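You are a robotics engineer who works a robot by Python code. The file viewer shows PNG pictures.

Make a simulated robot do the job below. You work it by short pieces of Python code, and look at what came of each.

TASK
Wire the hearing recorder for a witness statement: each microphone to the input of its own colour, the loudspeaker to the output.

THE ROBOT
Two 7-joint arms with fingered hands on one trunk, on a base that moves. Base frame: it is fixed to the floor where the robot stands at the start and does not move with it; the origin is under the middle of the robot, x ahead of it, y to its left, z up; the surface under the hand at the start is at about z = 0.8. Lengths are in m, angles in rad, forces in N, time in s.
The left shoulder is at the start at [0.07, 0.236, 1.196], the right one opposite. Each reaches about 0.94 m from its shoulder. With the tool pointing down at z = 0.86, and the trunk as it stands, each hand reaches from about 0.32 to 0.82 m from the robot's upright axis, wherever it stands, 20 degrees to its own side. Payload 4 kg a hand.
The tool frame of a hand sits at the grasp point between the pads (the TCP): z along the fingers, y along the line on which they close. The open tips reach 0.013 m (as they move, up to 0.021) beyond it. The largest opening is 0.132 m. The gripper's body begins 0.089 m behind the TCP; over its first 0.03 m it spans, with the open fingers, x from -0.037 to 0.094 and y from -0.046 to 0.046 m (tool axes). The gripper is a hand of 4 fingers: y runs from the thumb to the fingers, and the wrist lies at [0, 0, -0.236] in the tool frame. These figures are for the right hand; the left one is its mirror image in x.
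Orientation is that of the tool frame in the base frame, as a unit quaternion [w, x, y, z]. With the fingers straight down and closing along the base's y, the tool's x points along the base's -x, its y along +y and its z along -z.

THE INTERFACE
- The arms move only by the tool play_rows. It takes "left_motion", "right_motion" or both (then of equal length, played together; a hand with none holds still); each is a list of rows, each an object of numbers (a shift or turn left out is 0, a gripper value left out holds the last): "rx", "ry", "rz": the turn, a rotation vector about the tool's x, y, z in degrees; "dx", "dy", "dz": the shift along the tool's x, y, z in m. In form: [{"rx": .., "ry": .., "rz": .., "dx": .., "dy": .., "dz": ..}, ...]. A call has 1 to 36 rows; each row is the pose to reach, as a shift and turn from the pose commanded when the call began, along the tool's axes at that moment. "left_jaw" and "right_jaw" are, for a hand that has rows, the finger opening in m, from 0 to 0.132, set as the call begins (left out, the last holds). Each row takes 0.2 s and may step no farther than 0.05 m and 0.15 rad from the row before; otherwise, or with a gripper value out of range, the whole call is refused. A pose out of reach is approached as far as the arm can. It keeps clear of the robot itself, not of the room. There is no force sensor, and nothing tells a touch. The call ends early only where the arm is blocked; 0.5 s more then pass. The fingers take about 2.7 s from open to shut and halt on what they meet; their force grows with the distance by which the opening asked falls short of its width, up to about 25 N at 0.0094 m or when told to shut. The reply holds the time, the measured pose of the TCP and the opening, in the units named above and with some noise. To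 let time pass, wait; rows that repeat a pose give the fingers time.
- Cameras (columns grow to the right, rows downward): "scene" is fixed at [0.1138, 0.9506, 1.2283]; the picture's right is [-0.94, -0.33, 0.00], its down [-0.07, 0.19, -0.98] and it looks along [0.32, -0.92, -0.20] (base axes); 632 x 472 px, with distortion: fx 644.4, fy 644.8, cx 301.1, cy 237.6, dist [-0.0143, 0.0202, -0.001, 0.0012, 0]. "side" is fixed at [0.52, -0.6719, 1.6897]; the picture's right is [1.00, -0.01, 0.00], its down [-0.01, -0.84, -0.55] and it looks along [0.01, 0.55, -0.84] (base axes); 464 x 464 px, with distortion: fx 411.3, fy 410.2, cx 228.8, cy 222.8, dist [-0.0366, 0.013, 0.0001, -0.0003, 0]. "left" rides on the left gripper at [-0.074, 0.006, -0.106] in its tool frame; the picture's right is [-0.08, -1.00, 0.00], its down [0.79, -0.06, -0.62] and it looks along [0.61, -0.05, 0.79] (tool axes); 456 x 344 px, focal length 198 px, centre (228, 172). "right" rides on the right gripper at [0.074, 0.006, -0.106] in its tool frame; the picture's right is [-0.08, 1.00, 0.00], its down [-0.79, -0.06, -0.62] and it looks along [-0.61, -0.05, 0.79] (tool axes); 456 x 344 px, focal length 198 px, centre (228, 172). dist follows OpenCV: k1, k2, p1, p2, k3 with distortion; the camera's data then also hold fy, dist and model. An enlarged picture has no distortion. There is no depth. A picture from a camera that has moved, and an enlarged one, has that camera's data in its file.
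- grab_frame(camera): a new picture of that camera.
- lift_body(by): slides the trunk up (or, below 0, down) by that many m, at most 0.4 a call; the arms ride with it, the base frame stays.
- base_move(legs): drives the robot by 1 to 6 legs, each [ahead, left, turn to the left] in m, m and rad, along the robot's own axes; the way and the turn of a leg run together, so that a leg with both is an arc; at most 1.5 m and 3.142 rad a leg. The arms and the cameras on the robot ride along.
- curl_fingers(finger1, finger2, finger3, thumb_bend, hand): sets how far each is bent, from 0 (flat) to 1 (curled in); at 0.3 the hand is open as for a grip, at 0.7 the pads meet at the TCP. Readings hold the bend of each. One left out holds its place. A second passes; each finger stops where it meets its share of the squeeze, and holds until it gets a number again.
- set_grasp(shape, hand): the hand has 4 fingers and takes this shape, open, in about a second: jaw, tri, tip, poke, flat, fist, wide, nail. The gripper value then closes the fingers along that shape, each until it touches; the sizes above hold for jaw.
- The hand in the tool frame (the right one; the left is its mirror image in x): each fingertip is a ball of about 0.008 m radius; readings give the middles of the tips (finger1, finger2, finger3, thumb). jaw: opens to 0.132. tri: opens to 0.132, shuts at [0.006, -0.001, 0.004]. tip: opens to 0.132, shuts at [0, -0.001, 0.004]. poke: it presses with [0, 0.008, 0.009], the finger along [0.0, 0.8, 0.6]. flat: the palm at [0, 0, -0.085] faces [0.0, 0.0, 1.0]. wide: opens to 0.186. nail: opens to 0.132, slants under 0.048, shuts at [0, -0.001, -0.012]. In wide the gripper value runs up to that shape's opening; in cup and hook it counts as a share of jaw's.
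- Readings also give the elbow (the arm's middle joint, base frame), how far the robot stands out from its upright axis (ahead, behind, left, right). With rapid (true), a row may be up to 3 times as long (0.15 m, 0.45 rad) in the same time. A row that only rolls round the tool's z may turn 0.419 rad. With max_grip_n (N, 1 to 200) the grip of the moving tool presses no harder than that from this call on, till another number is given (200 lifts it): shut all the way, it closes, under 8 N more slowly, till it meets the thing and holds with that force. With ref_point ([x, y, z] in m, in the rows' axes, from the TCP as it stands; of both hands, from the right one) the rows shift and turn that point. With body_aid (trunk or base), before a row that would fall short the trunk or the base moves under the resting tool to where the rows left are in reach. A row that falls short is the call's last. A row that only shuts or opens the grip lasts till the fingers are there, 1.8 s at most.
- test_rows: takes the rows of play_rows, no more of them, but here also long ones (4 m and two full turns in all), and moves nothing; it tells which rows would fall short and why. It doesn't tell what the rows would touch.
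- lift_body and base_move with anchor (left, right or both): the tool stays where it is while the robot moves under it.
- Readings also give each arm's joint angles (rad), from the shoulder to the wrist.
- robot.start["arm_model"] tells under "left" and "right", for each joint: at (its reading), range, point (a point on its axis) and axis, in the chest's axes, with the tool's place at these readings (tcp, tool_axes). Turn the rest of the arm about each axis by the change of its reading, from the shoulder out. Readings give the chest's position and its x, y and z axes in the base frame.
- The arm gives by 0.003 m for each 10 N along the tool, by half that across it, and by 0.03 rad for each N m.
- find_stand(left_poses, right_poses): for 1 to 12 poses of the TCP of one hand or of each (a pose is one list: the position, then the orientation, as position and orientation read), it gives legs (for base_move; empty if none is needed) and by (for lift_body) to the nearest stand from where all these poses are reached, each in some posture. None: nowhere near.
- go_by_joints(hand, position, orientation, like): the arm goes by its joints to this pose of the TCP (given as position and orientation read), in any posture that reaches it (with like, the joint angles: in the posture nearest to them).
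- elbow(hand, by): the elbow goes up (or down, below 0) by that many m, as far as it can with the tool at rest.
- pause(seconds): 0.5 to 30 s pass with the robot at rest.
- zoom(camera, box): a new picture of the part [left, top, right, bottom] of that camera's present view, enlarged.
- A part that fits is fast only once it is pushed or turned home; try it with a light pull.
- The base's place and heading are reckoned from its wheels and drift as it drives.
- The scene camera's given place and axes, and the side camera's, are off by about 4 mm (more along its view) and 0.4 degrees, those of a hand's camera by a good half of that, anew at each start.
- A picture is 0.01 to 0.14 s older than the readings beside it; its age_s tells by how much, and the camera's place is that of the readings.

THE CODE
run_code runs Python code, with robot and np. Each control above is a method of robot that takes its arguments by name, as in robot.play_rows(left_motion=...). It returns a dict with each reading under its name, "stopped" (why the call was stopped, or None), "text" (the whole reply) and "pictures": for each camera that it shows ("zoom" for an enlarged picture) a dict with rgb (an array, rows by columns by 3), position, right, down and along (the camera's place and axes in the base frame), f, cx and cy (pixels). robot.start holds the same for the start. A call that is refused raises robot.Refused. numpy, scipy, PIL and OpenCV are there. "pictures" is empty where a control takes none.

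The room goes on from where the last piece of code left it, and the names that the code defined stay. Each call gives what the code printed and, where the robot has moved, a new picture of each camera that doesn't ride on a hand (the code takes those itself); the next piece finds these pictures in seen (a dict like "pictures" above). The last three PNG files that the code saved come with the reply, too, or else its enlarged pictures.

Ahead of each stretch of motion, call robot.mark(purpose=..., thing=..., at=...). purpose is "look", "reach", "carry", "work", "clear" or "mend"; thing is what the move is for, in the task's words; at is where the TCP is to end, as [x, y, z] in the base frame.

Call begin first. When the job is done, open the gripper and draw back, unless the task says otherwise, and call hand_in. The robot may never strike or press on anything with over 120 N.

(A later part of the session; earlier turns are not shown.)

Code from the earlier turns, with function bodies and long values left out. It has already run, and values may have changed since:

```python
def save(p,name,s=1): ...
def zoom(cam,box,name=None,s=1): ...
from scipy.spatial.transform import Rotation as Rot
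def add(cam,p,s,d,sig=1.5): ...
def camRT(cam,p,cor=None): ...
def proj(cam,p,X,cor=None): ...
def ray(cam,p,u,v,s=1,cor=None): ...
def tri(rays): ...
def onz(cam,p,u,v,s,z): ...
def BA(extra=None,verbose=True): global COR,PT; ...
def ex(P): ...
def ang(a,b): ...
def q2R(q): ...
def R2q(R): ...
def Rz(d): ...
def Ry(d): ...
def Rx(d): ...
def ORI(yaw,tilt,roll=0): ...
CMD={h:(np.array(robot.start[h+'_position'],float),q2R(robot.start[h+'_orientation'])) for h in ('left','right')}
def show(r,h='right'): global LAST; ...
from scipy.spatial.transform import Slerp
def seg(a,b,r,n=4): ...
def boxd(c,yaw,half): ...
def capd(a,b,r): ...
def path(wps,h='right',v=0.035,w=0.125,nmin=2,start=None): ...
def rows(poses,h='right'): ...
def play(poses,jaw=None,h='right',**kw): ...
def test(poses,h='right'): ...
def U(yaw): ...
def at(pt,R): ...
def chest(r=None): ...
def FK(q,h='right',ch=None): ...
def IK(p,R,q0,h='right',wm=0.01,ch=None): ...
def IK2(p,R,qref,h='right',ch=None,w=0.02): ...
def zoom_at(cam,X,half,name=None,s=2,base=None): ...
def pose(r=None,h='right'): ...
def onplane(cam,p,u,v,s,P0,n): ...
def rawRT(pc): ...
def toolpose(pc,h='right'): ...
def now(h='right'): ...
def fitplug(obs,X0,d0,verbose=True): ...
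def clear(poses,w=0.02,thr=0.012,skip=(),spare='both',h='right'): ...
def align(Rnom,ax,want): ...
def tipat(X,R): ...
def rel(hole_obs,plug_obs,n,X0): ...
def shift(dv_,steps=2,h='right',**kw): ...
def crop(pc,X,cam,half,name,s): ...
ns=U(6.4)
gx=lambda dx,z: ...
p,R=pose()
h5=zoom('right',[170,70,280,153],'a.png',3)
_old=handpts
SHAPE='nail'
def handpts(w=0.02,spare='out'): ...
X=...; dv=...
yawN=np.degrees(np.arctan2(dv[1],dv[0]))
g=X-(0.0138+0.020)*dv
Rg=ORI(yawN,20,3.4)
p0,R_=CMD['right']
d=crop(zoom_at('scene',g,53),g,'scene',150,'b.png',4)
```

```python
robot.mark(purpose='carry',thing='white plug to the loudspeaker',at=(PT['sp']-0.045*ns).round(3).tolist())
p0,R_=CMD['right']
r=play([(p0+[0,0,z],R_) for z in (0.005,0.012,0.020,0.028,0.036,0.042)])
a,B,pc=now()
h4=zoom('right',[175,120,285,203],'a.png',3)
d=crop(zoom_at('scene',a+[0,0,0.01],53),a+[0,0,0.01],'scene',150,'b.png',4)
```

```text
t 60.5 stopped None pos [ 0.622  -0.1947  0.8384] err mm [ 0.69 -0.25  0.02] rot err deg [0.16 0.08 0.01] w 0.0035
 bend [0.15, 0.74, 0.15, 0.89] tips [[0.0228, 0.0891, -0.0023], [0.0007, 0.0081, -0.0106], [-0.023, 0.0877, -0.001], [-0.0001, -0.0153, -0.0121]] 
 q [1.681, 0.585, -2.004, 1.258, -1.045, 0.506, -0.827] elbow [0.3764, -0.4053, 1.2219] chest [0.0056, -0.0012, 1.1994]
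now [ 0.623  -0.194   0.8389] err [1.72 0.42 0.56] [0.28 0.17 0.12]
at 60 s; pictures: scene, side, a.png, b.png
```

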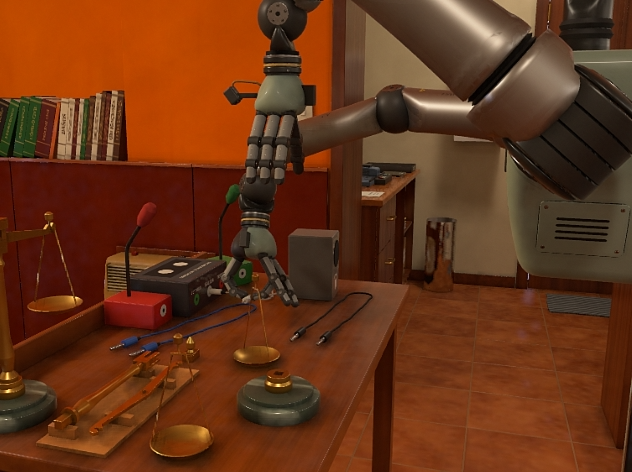

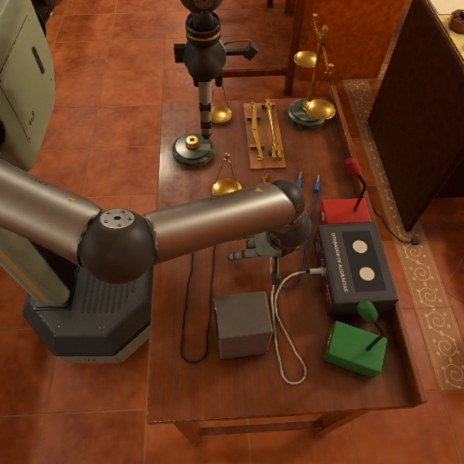

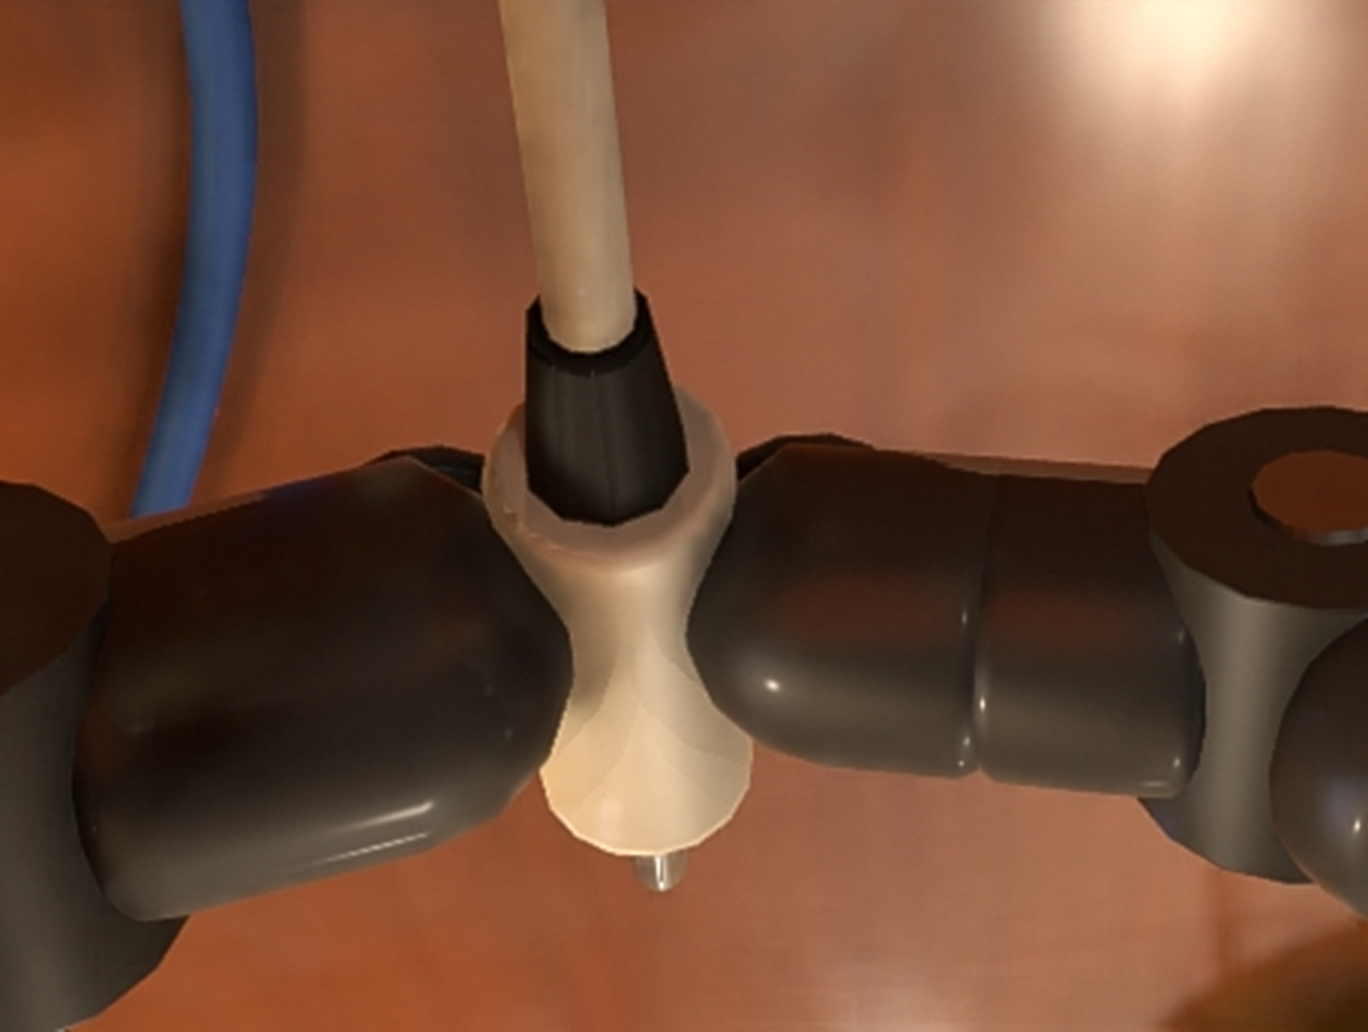

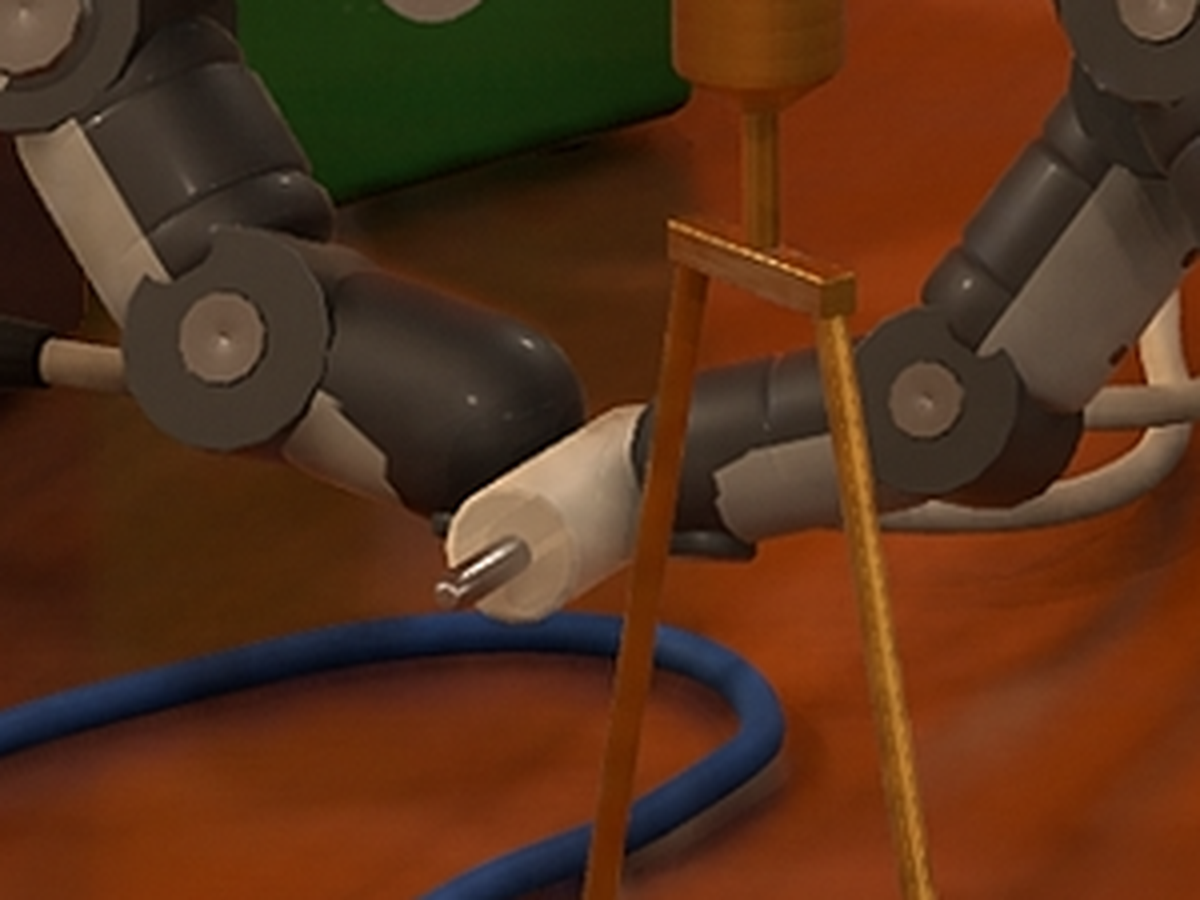

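```python
X,dv=fitplug([('right',h4,3,0.0005,661,878,4),('right',h4,3,0.0418,609,478,4),('right',h4,3,0.052,587,328,4),('scene',d,4,0,445,593,4),('scene',d,4,0.0138,513,553,5)],a+[0,0.03,0.008],U(92))
TIP=B.T@(X-a); AX=B.T@dv; print(TIP,AX)
Rin=align(ORI(6.4,20,27),AX,ns)
print(clear([tipat(PT['sp']+s*ns,Rin) for s in (-0.012,0.0,0.009)],0.005,0.015))
sl=Slerp([0,1],Rot.from_matrix([CMD['right'][1],Rin]))
P=path([((0.56,-0.195,0.89),sl(0.15).as_matrix()),((0.455,-0.24,0.915),sl(0.5).as_matrix()),((0.425,-0.34,0.905),sl(0.85).as_matrix()),((0.435,-0.405,0.86),Rin),tipat(PT['sp']-0.012*ns,Rin)],v=0.028,w=0.12)
cl=clear(P,0.005,0.025); print(len(P),cl); test(P+[tipat(PT['sp']+0.014*ns,Rin)])
```

```text
tip [ 0.6242 -0.1635  0.8457] yaw,pitch [91.14  1.17] res [ 1.7 -0.9 -0.1 -1.6  0.3  1.1 -1.5 -0.6 -1.7 -1.2]
[-0.031  -0.0015  0.0041] [-0.945  -0.0031  0.3272]
{('f3', 'spk'): (-0.0004, 2), ('f3', 'disc'): (0.0021, 2), ('box', 'spk'): (-0.0016, 2), ('box', 'disc'): (0.0052, 2)}
18 {('th', 'table'): (0.0188, 17), ('f3', 'spk'): (0.0198, 17), ('f3', 'disc'): (0.0223, 17), ('box', 'spk'): (0.0189, 17), ('box', 'disc'): (0.0204, 17), ('cam', 'spk'): (0.0214, 1)}
every row is in reach
right fingertips at the last pose, as now bent (base frame): [[0.454, -0.323, 0.862], [0.482, -0.4, 0.839], [0.498, -0.325, 0.875], [0.484, -0.421, 0.83]]
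at 60 s; pictures: scene, side
```

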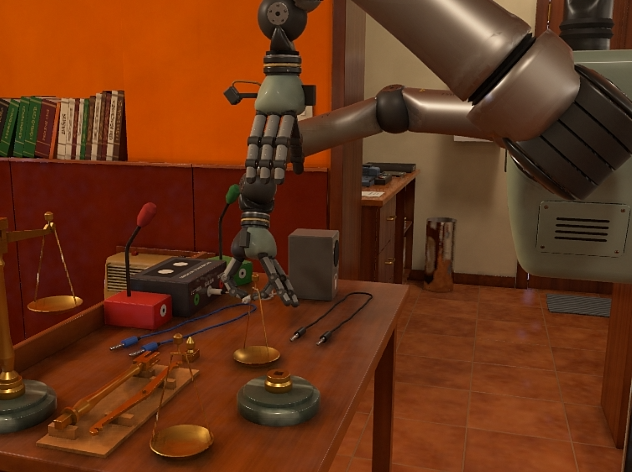

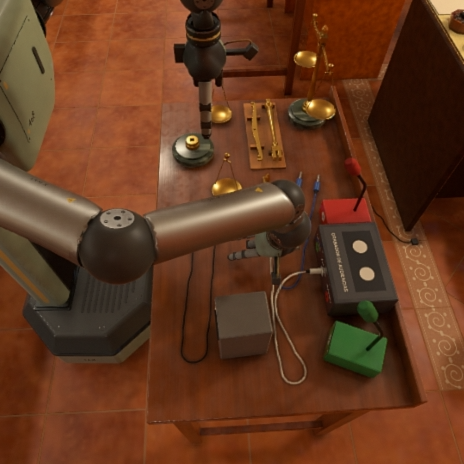

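```python
r=play(P)
a,B,pc=now()
h4=zoom('right',[175,130,285,213],'a.png',3)
d=crop(zoom_at('scene',PT['sp']-0.03*ns,53),PT['sp']-0.03*ns,'scene',150,'b.png',4)
e=zoom('side',[160,250,320,410],'c.png',2)
```

```text
t 64.6 stopped None pos [ 0.4595 -0.404   0.8264] err mm [-0.18  0.72 -0.49] rot err deg [0.05 0.25 0.26] w 0.0035
 bend [0.24, 0.74, 0.15, 0.89] tips [[0.0225, 0.0807, 0.0034], [0.0007, 0.0081, -0.0106], [-0.023, 0.0877, -0.001], [-0.0001, -0.0153, -0.0121]] 
 q [1.525, 1.564, -1.859, 1.869, -0.829, 0.286, 0.295] elbow [0.1022, -0.5814, 1.1917] chest [0.0043, -0.0025, 1.1984]
now [ 0.4598 -0.405   0.8262] err [ 0.09 -0.26 -0.69] [0.05 0.19 0.33]
at 65 s; pictures: scene, side, a.png, b.png, c.png
```

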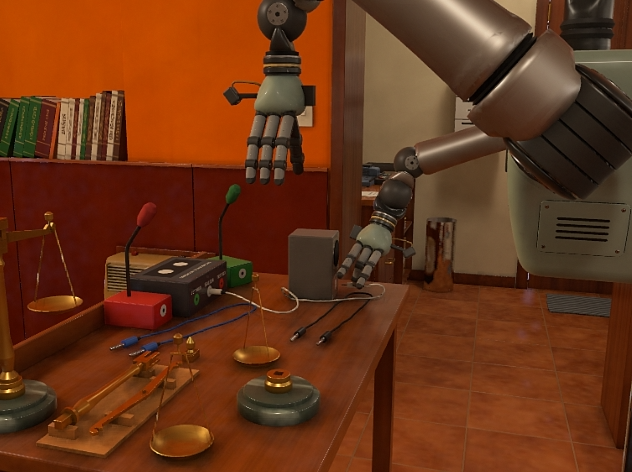

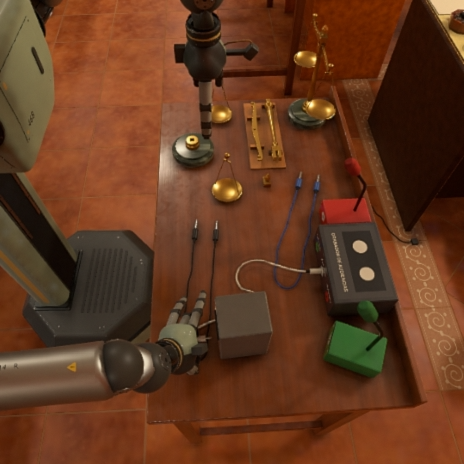

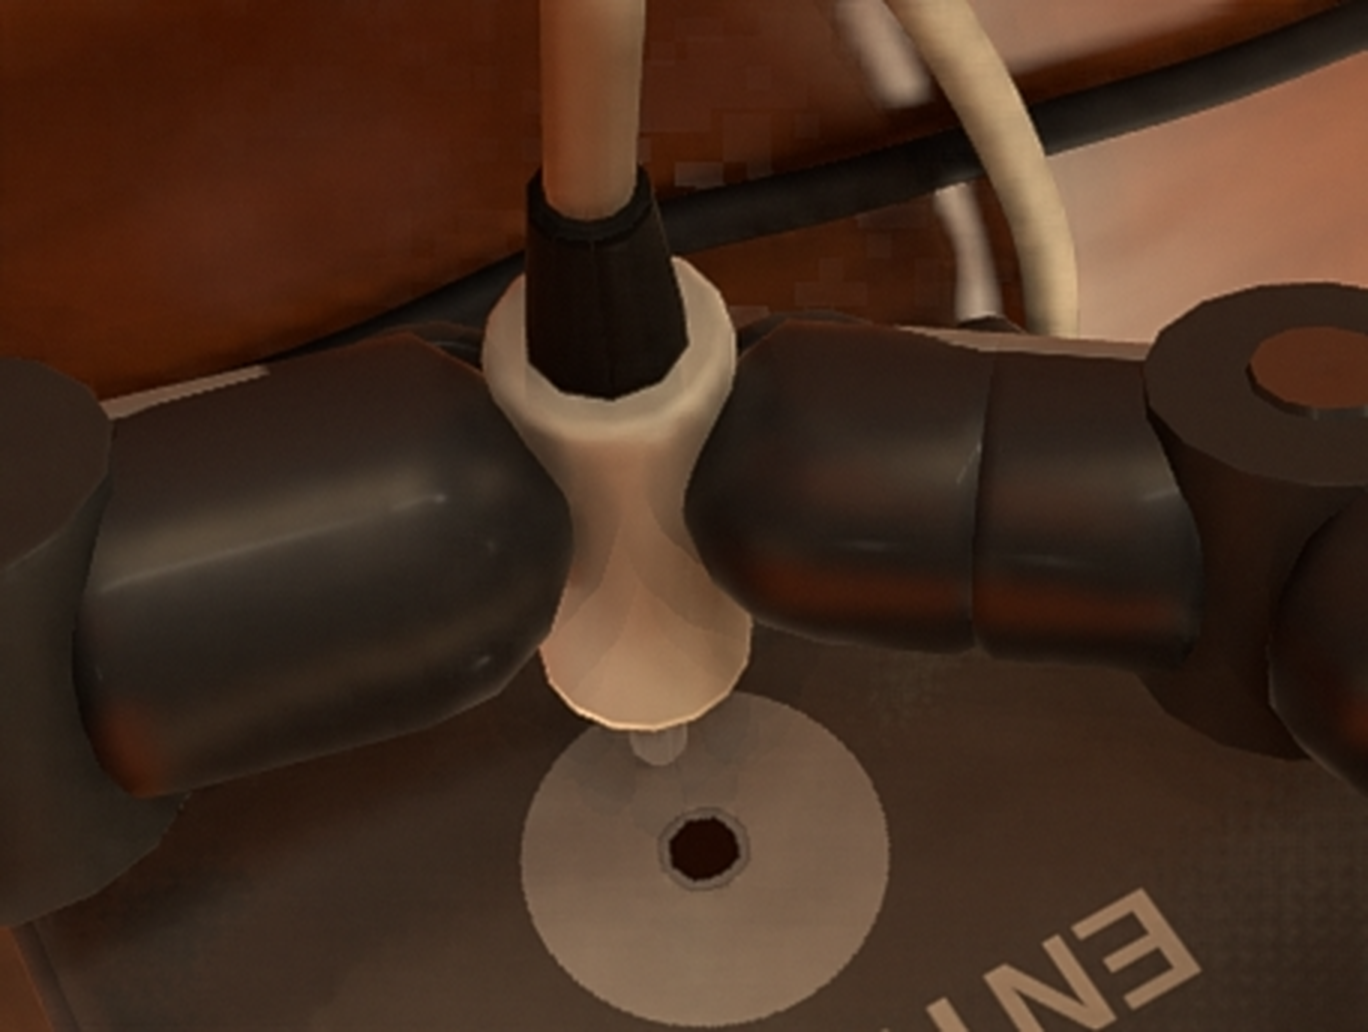

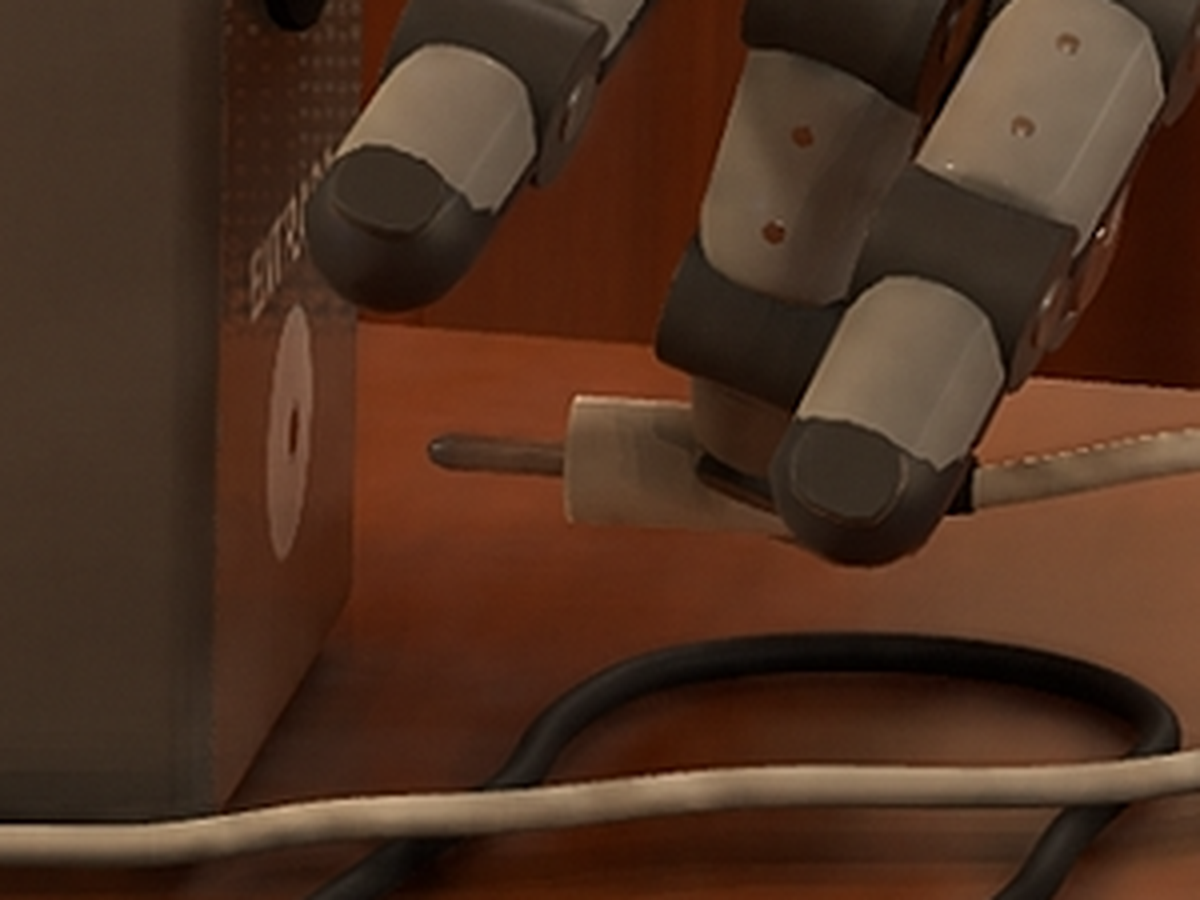

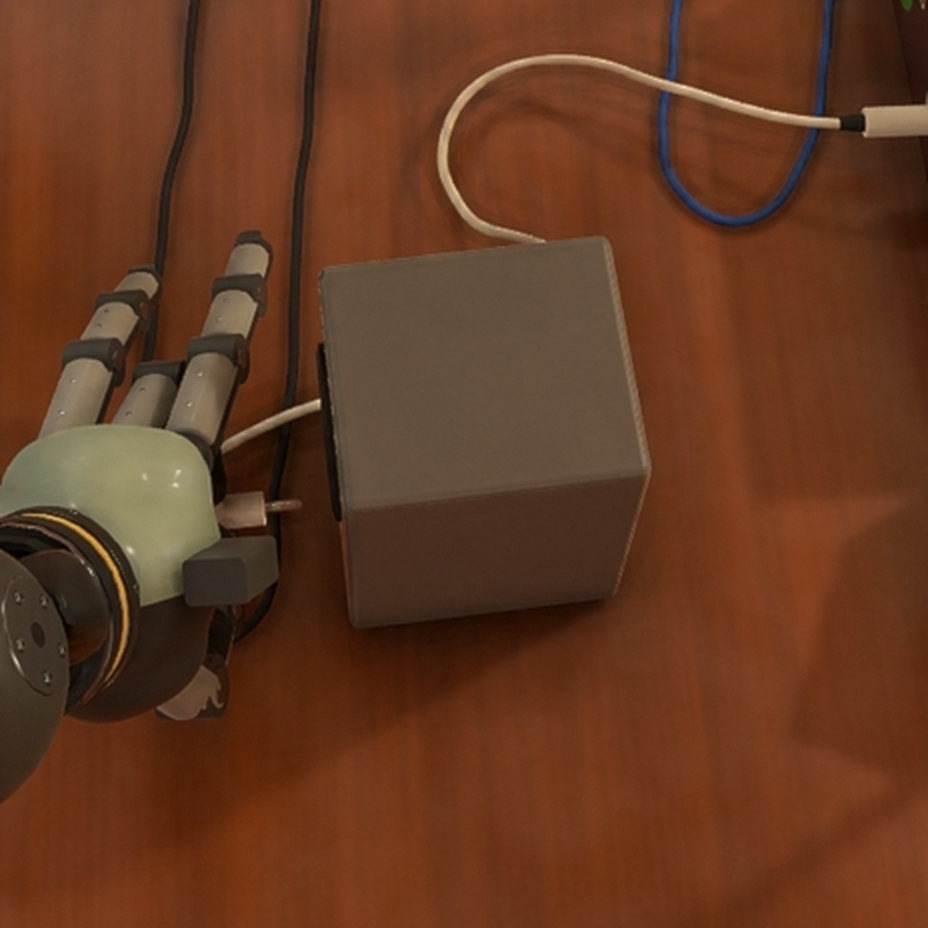

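```python
Hs,X,dv=rel([('right',h4,704.5,849.5,3),('scene',d,290.5,432,4)],
 [('right',h4,3,0.0005,660,751,4),('right',h4,3,0.0418,609,353,4),('right',h4,3,0.052,589,201,4),
  ('scene',d,4,0,427,451,3),('scene',d,4,0.0138,568,460,3),('scene',d,4,0.052,972,486,5)],ns,PT['sp']-0.012*ns)
print(B.T@(X-a),B.T@dv, proj('side',e,X)*2)
```

```text
hole [ 0.5023 -0.4031  0.8322] [0.35 0.35]
tip [ 0.49   -0.4061  0.8308] yaw,pitch [ 6.17 -0.66] res [-0.2 -0.1 -0.4 -2.   0.1  0.9 -1.  -0.2  0.2 -0.6 -0.1 -1.1]
tip - hole mm: along -12.56 left -1.60 up -1.39
[-0.0303 -0.0021  0.0038] [-0.9439 -0.0156  0.3298] [301.6887 501.0958]
at 65 s; pictures: none, as the robot has not moved
```

```python
robot.mark(purpose='work',thing='white plug into the loudspeaker',at=(CMD['right'][0]+0.026*ns).round(3).tolist())
sd=np.cross([0,0,1],ns); p0,R_=CMD['right']; cor=0.0016*sd+[0,0,0.0015]
r=play([(p0+cor+s*ns,R_) for s in (0.004,0.008,0.0105)])
a,B,pc=now()
h4=zoom('right',[194,160,270,217],'a.png',3)
d=crop(zoom_at('scene',PT['sp']-0.03*ns,53),PT['sp']-0.02*ns,'scene',100,'b.png',6)
```

```text
t 65.6 stopped None pos [ 0.4685 -0.4002  0.8275] err mm [-1.44  1.76 -0.89] rot err deg [0.05 0.25 0.26] w 0.0035
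 bend [0.24, 0.74, 0.15, 0.89] tips [[0.0225, 0.0807, 0.0034], [0.0007, 0.0081, -0.0106], [-0.023, 0.0877, -0.001], [-0.0001, -0.0153, -0.0121]] 
 q [1.525, 1.536, -1.85, 1.852, -0.831, 0.286, 0.309] elbow [0.1121, -0.5811, 1.1897] chest [0.0045, -0.0024, 1.1984]
now [ 0.4701 -0.401   0.8268] err [ 0.18  0.91 -1.58] [0.16 0.35 0.27]
at 66 s; pictures: scene, side, a.png, b.png
```

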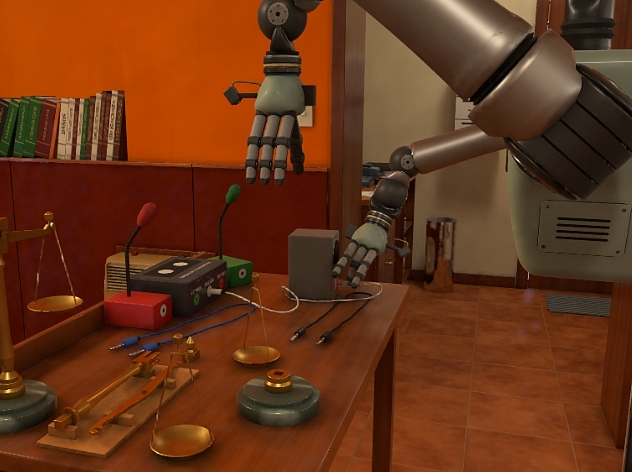

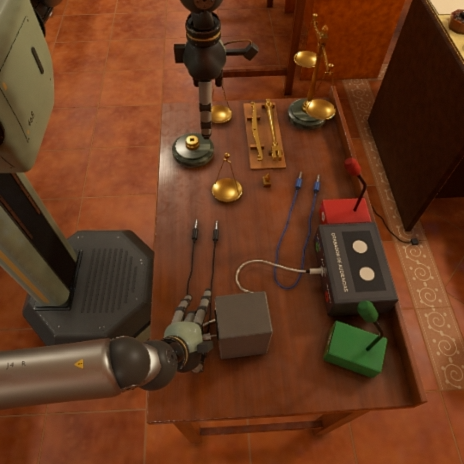

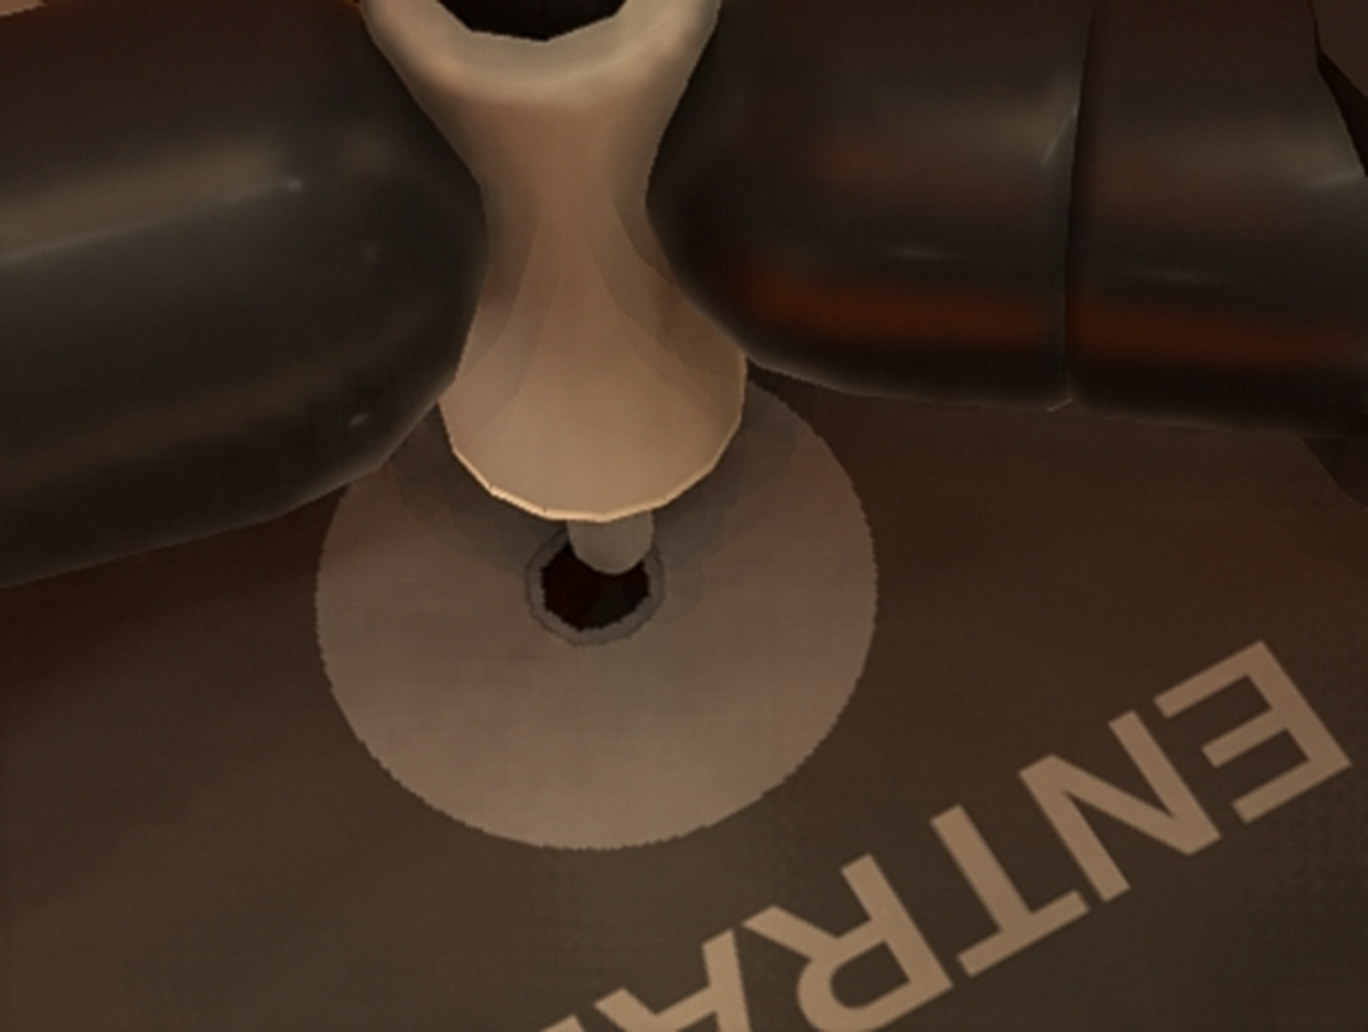

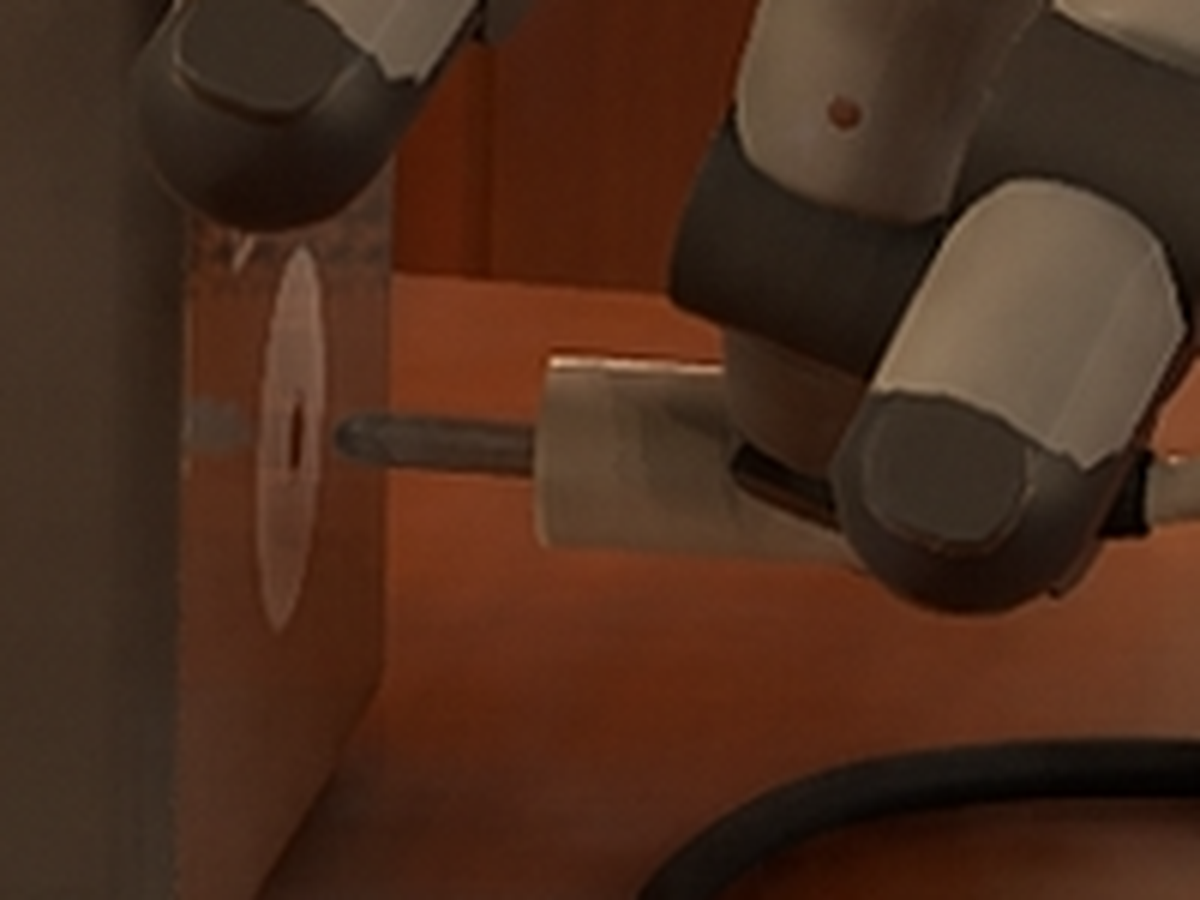

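```python
Hs,X,dv=rel([('right',h4,595.5,586,3),('scene',d,292,439,6)],
 [('right',h4,3,0.0005,614,549,4),('scene',d,6,0,333,437,3),('scene',d,6,0.0138,541,453,4),('scene',d,6,0.052,1146,494,6),('right',h4,3,0.0138,594,385,10)],ns,PT['sp']-0.003*ns)
e_=X-Hs; cor=-(e_@sd)*sd-[0,0,e_[2]]; print(cor)
p0,R_=CMD['right']
r=play([(p0+cor+s*ns,R_) for s in (0.0005,0.0015,0.004,0.007,0.0095,0.011)])
a,B,pc=now()
h4=zoom('right',[194,160,270,217],'a.png',3)
d=crop(zoom_at('scene',PT['sp']-0.03*ns,53),PT['sp']-0.02*ns,'scene',100,'b.png',6)
e=zoom('side',[160,270,280,390],'c.png',2)
```

```text
hole [ 0.5021 -0.4031  0.8318] [0.01 0.01]
tip [ 0.4994 -0.4025  0.8322] yaw,pitch [ 4.72 -0.28] res [-0.1  0.4 -0.8  0.5  1.2  0.   0.2  0.1  0.5  0.2]
tip - hole mm: along -2.61 left 0.86 up 0.45
[ 0.0001 -0.0009 -0.0005]
t 67.5 stopped None pos [ 0.4791 -0.4012  0.8278] err mm [-1.87  0.39 -0.13] rot err deg [0.22 0.18 0.04] w 0.0032
 bend [0.26, 0.74, 0.18, 0.89] tips [[0.0223, 0.0771, 0.003], [0.0007, 0.0081, -0.0106], [-0.0228, 0.086, 0.0007], [-0.0005, -0.0137, -0.0129]] 
 q [1.518, 1.51, -1.847, 1.822, -0.822, 0.297, 0.311] elbow [0.1234, -0.5797, 1.1871] chest [0.0038, -0.0025, 1.1984]
now [ 0.479  -0.4013  0.8268] err [-1.92  0.26 -1.1 ] [0.39 0.26 0.12]
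at 68 s; pictures: scene, side, a.png, b.png, c.png
```

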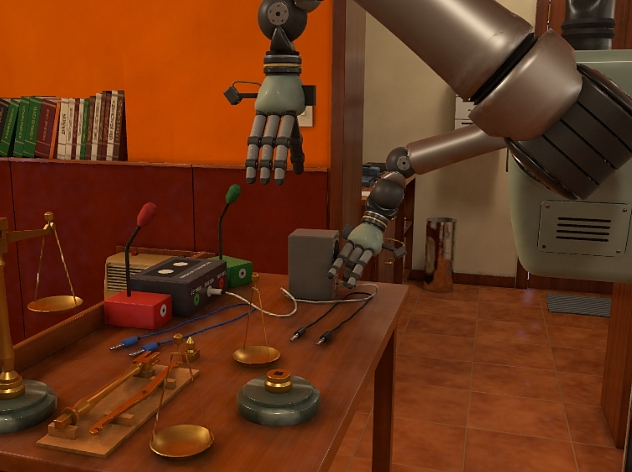

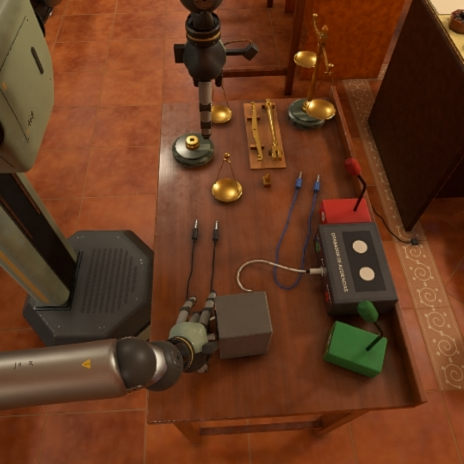

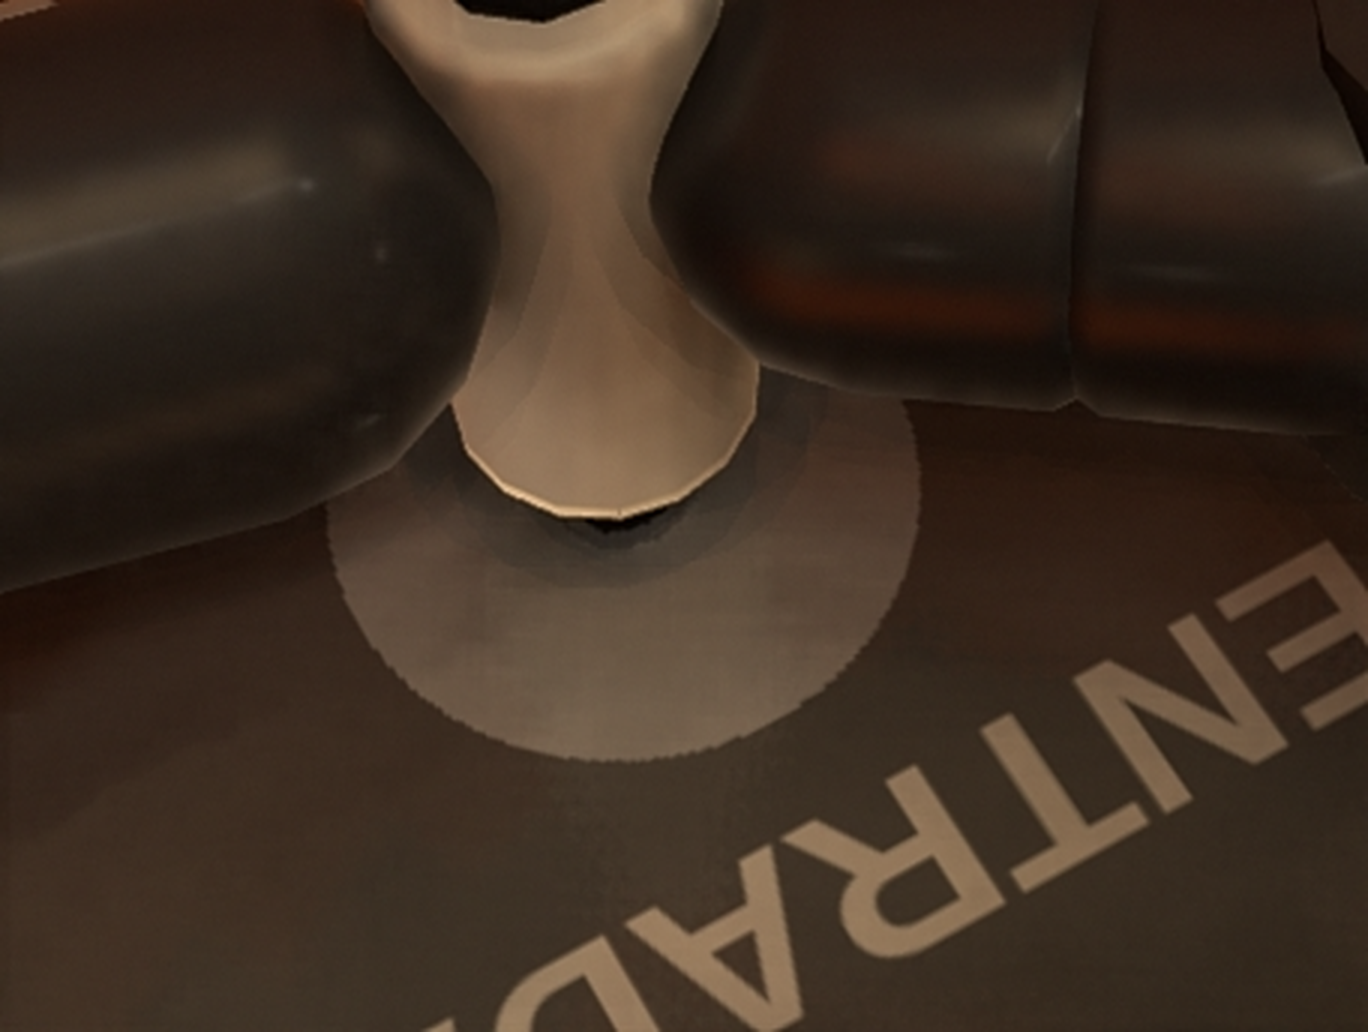

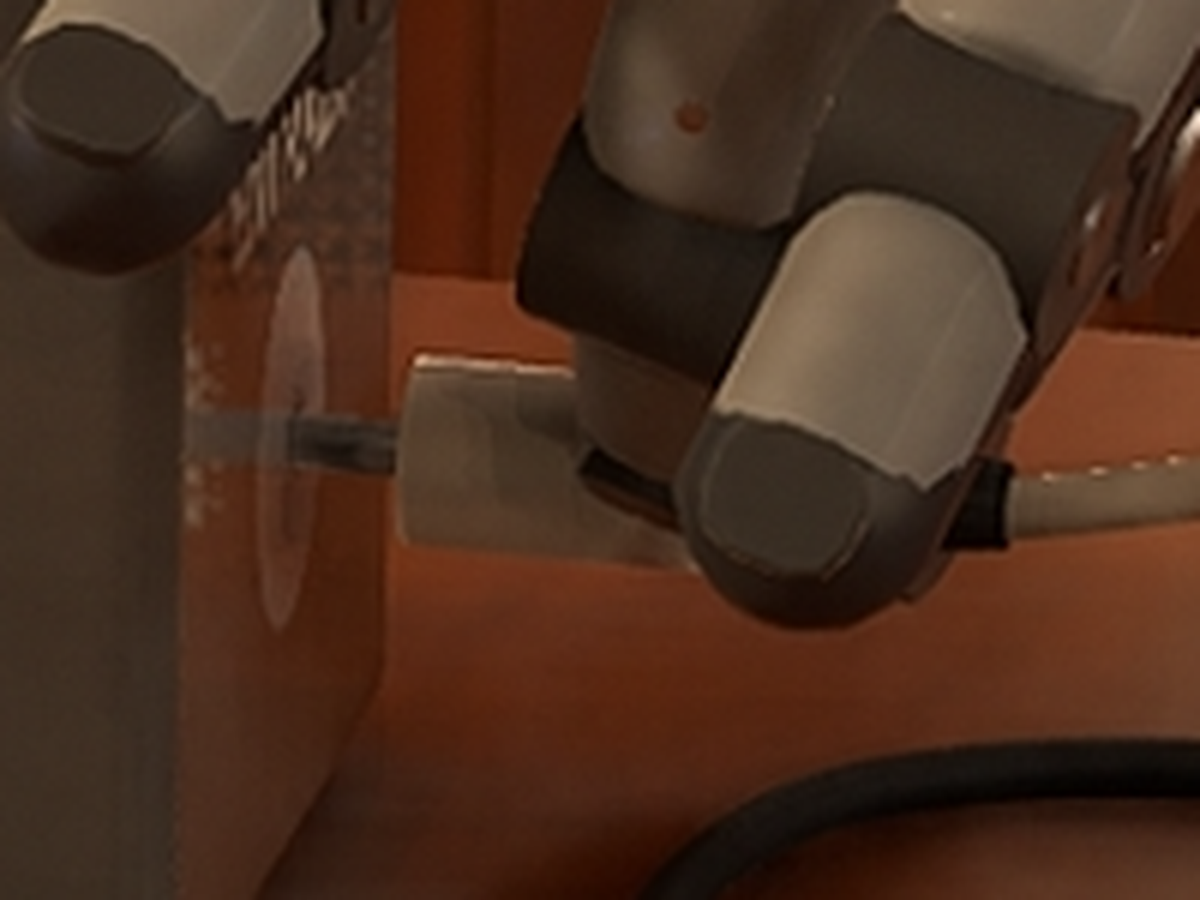

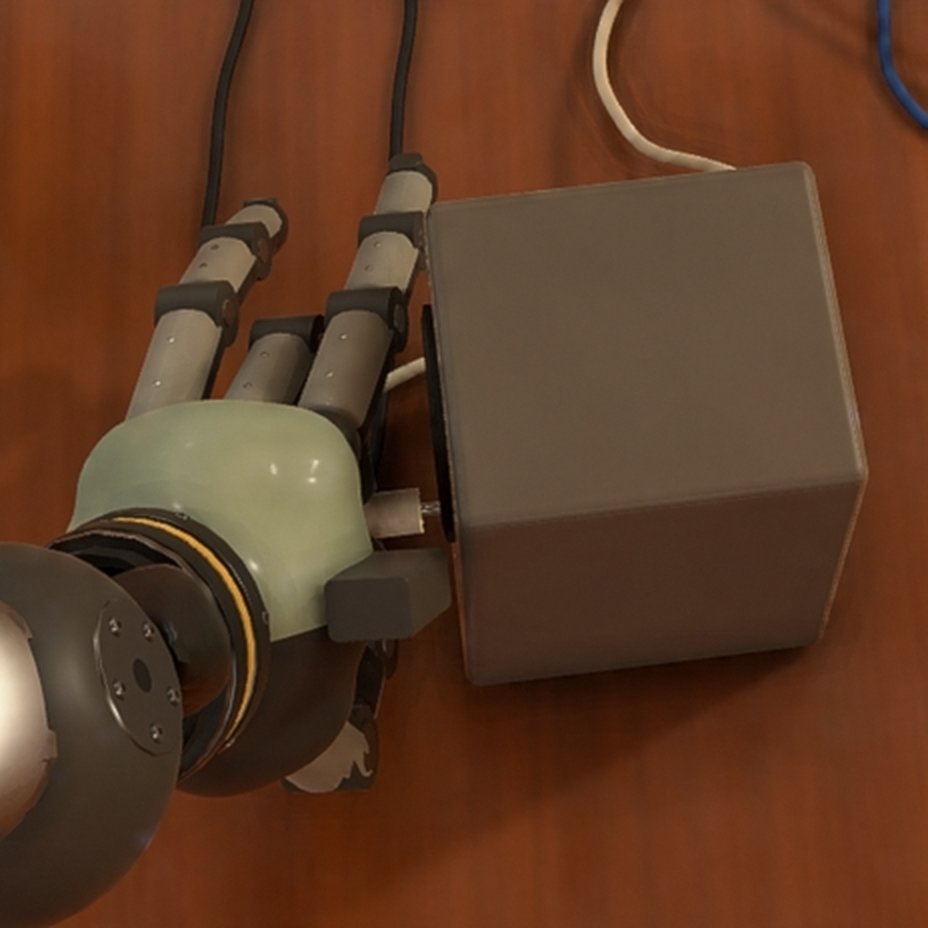

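```python
p0,R_=CMD['right']
r=play([(p0+[0,0,0.0006]+s*ns,R_) for s in (0.001,0.002,0.003)],max_grip_n=18)
a,B,pc=now()
h4=zoom('right',[175,130,285,213],'a.png',3)
d=crop(zoom_at('scene',PT['sp']-0.03*ns,53),PT['sp']-0.02*ns,'scene',100,'b.png',6)
e=zoom('side',[160,270,280,390],'c.png',2)
```

```text
t 68.6 stopped None pos [ 0.4798 -0.4014  0.8271] err mm [-4.15 -0.15 -1.43] rot err deg [ 0.1   0.33 -0.07] w 0.003
 bend [0.26, 0.74, 0.18, 0.9] tips [[0.0223, 0.0771, 0.003], [0.0007, 0.0081, -0.0106], [-0.0228, 0.086, 0.0007], [0.0002, -0.0141, -0.0123]] 
 q [1.518, 1.504, -1.845, 1.817, -0.824, 0.297, 0.314] elbow [0.121, -0.5783, 1.1861] chest [0.0038, -0.0026, 1.1984]
now [ 0.4801 -0.4011  0.8261] err [-3.82  0.17 -2.41] [0.37 0.25 0.16]
at 69 s; pictures: scene, side, a.png, b.png, c.png
```

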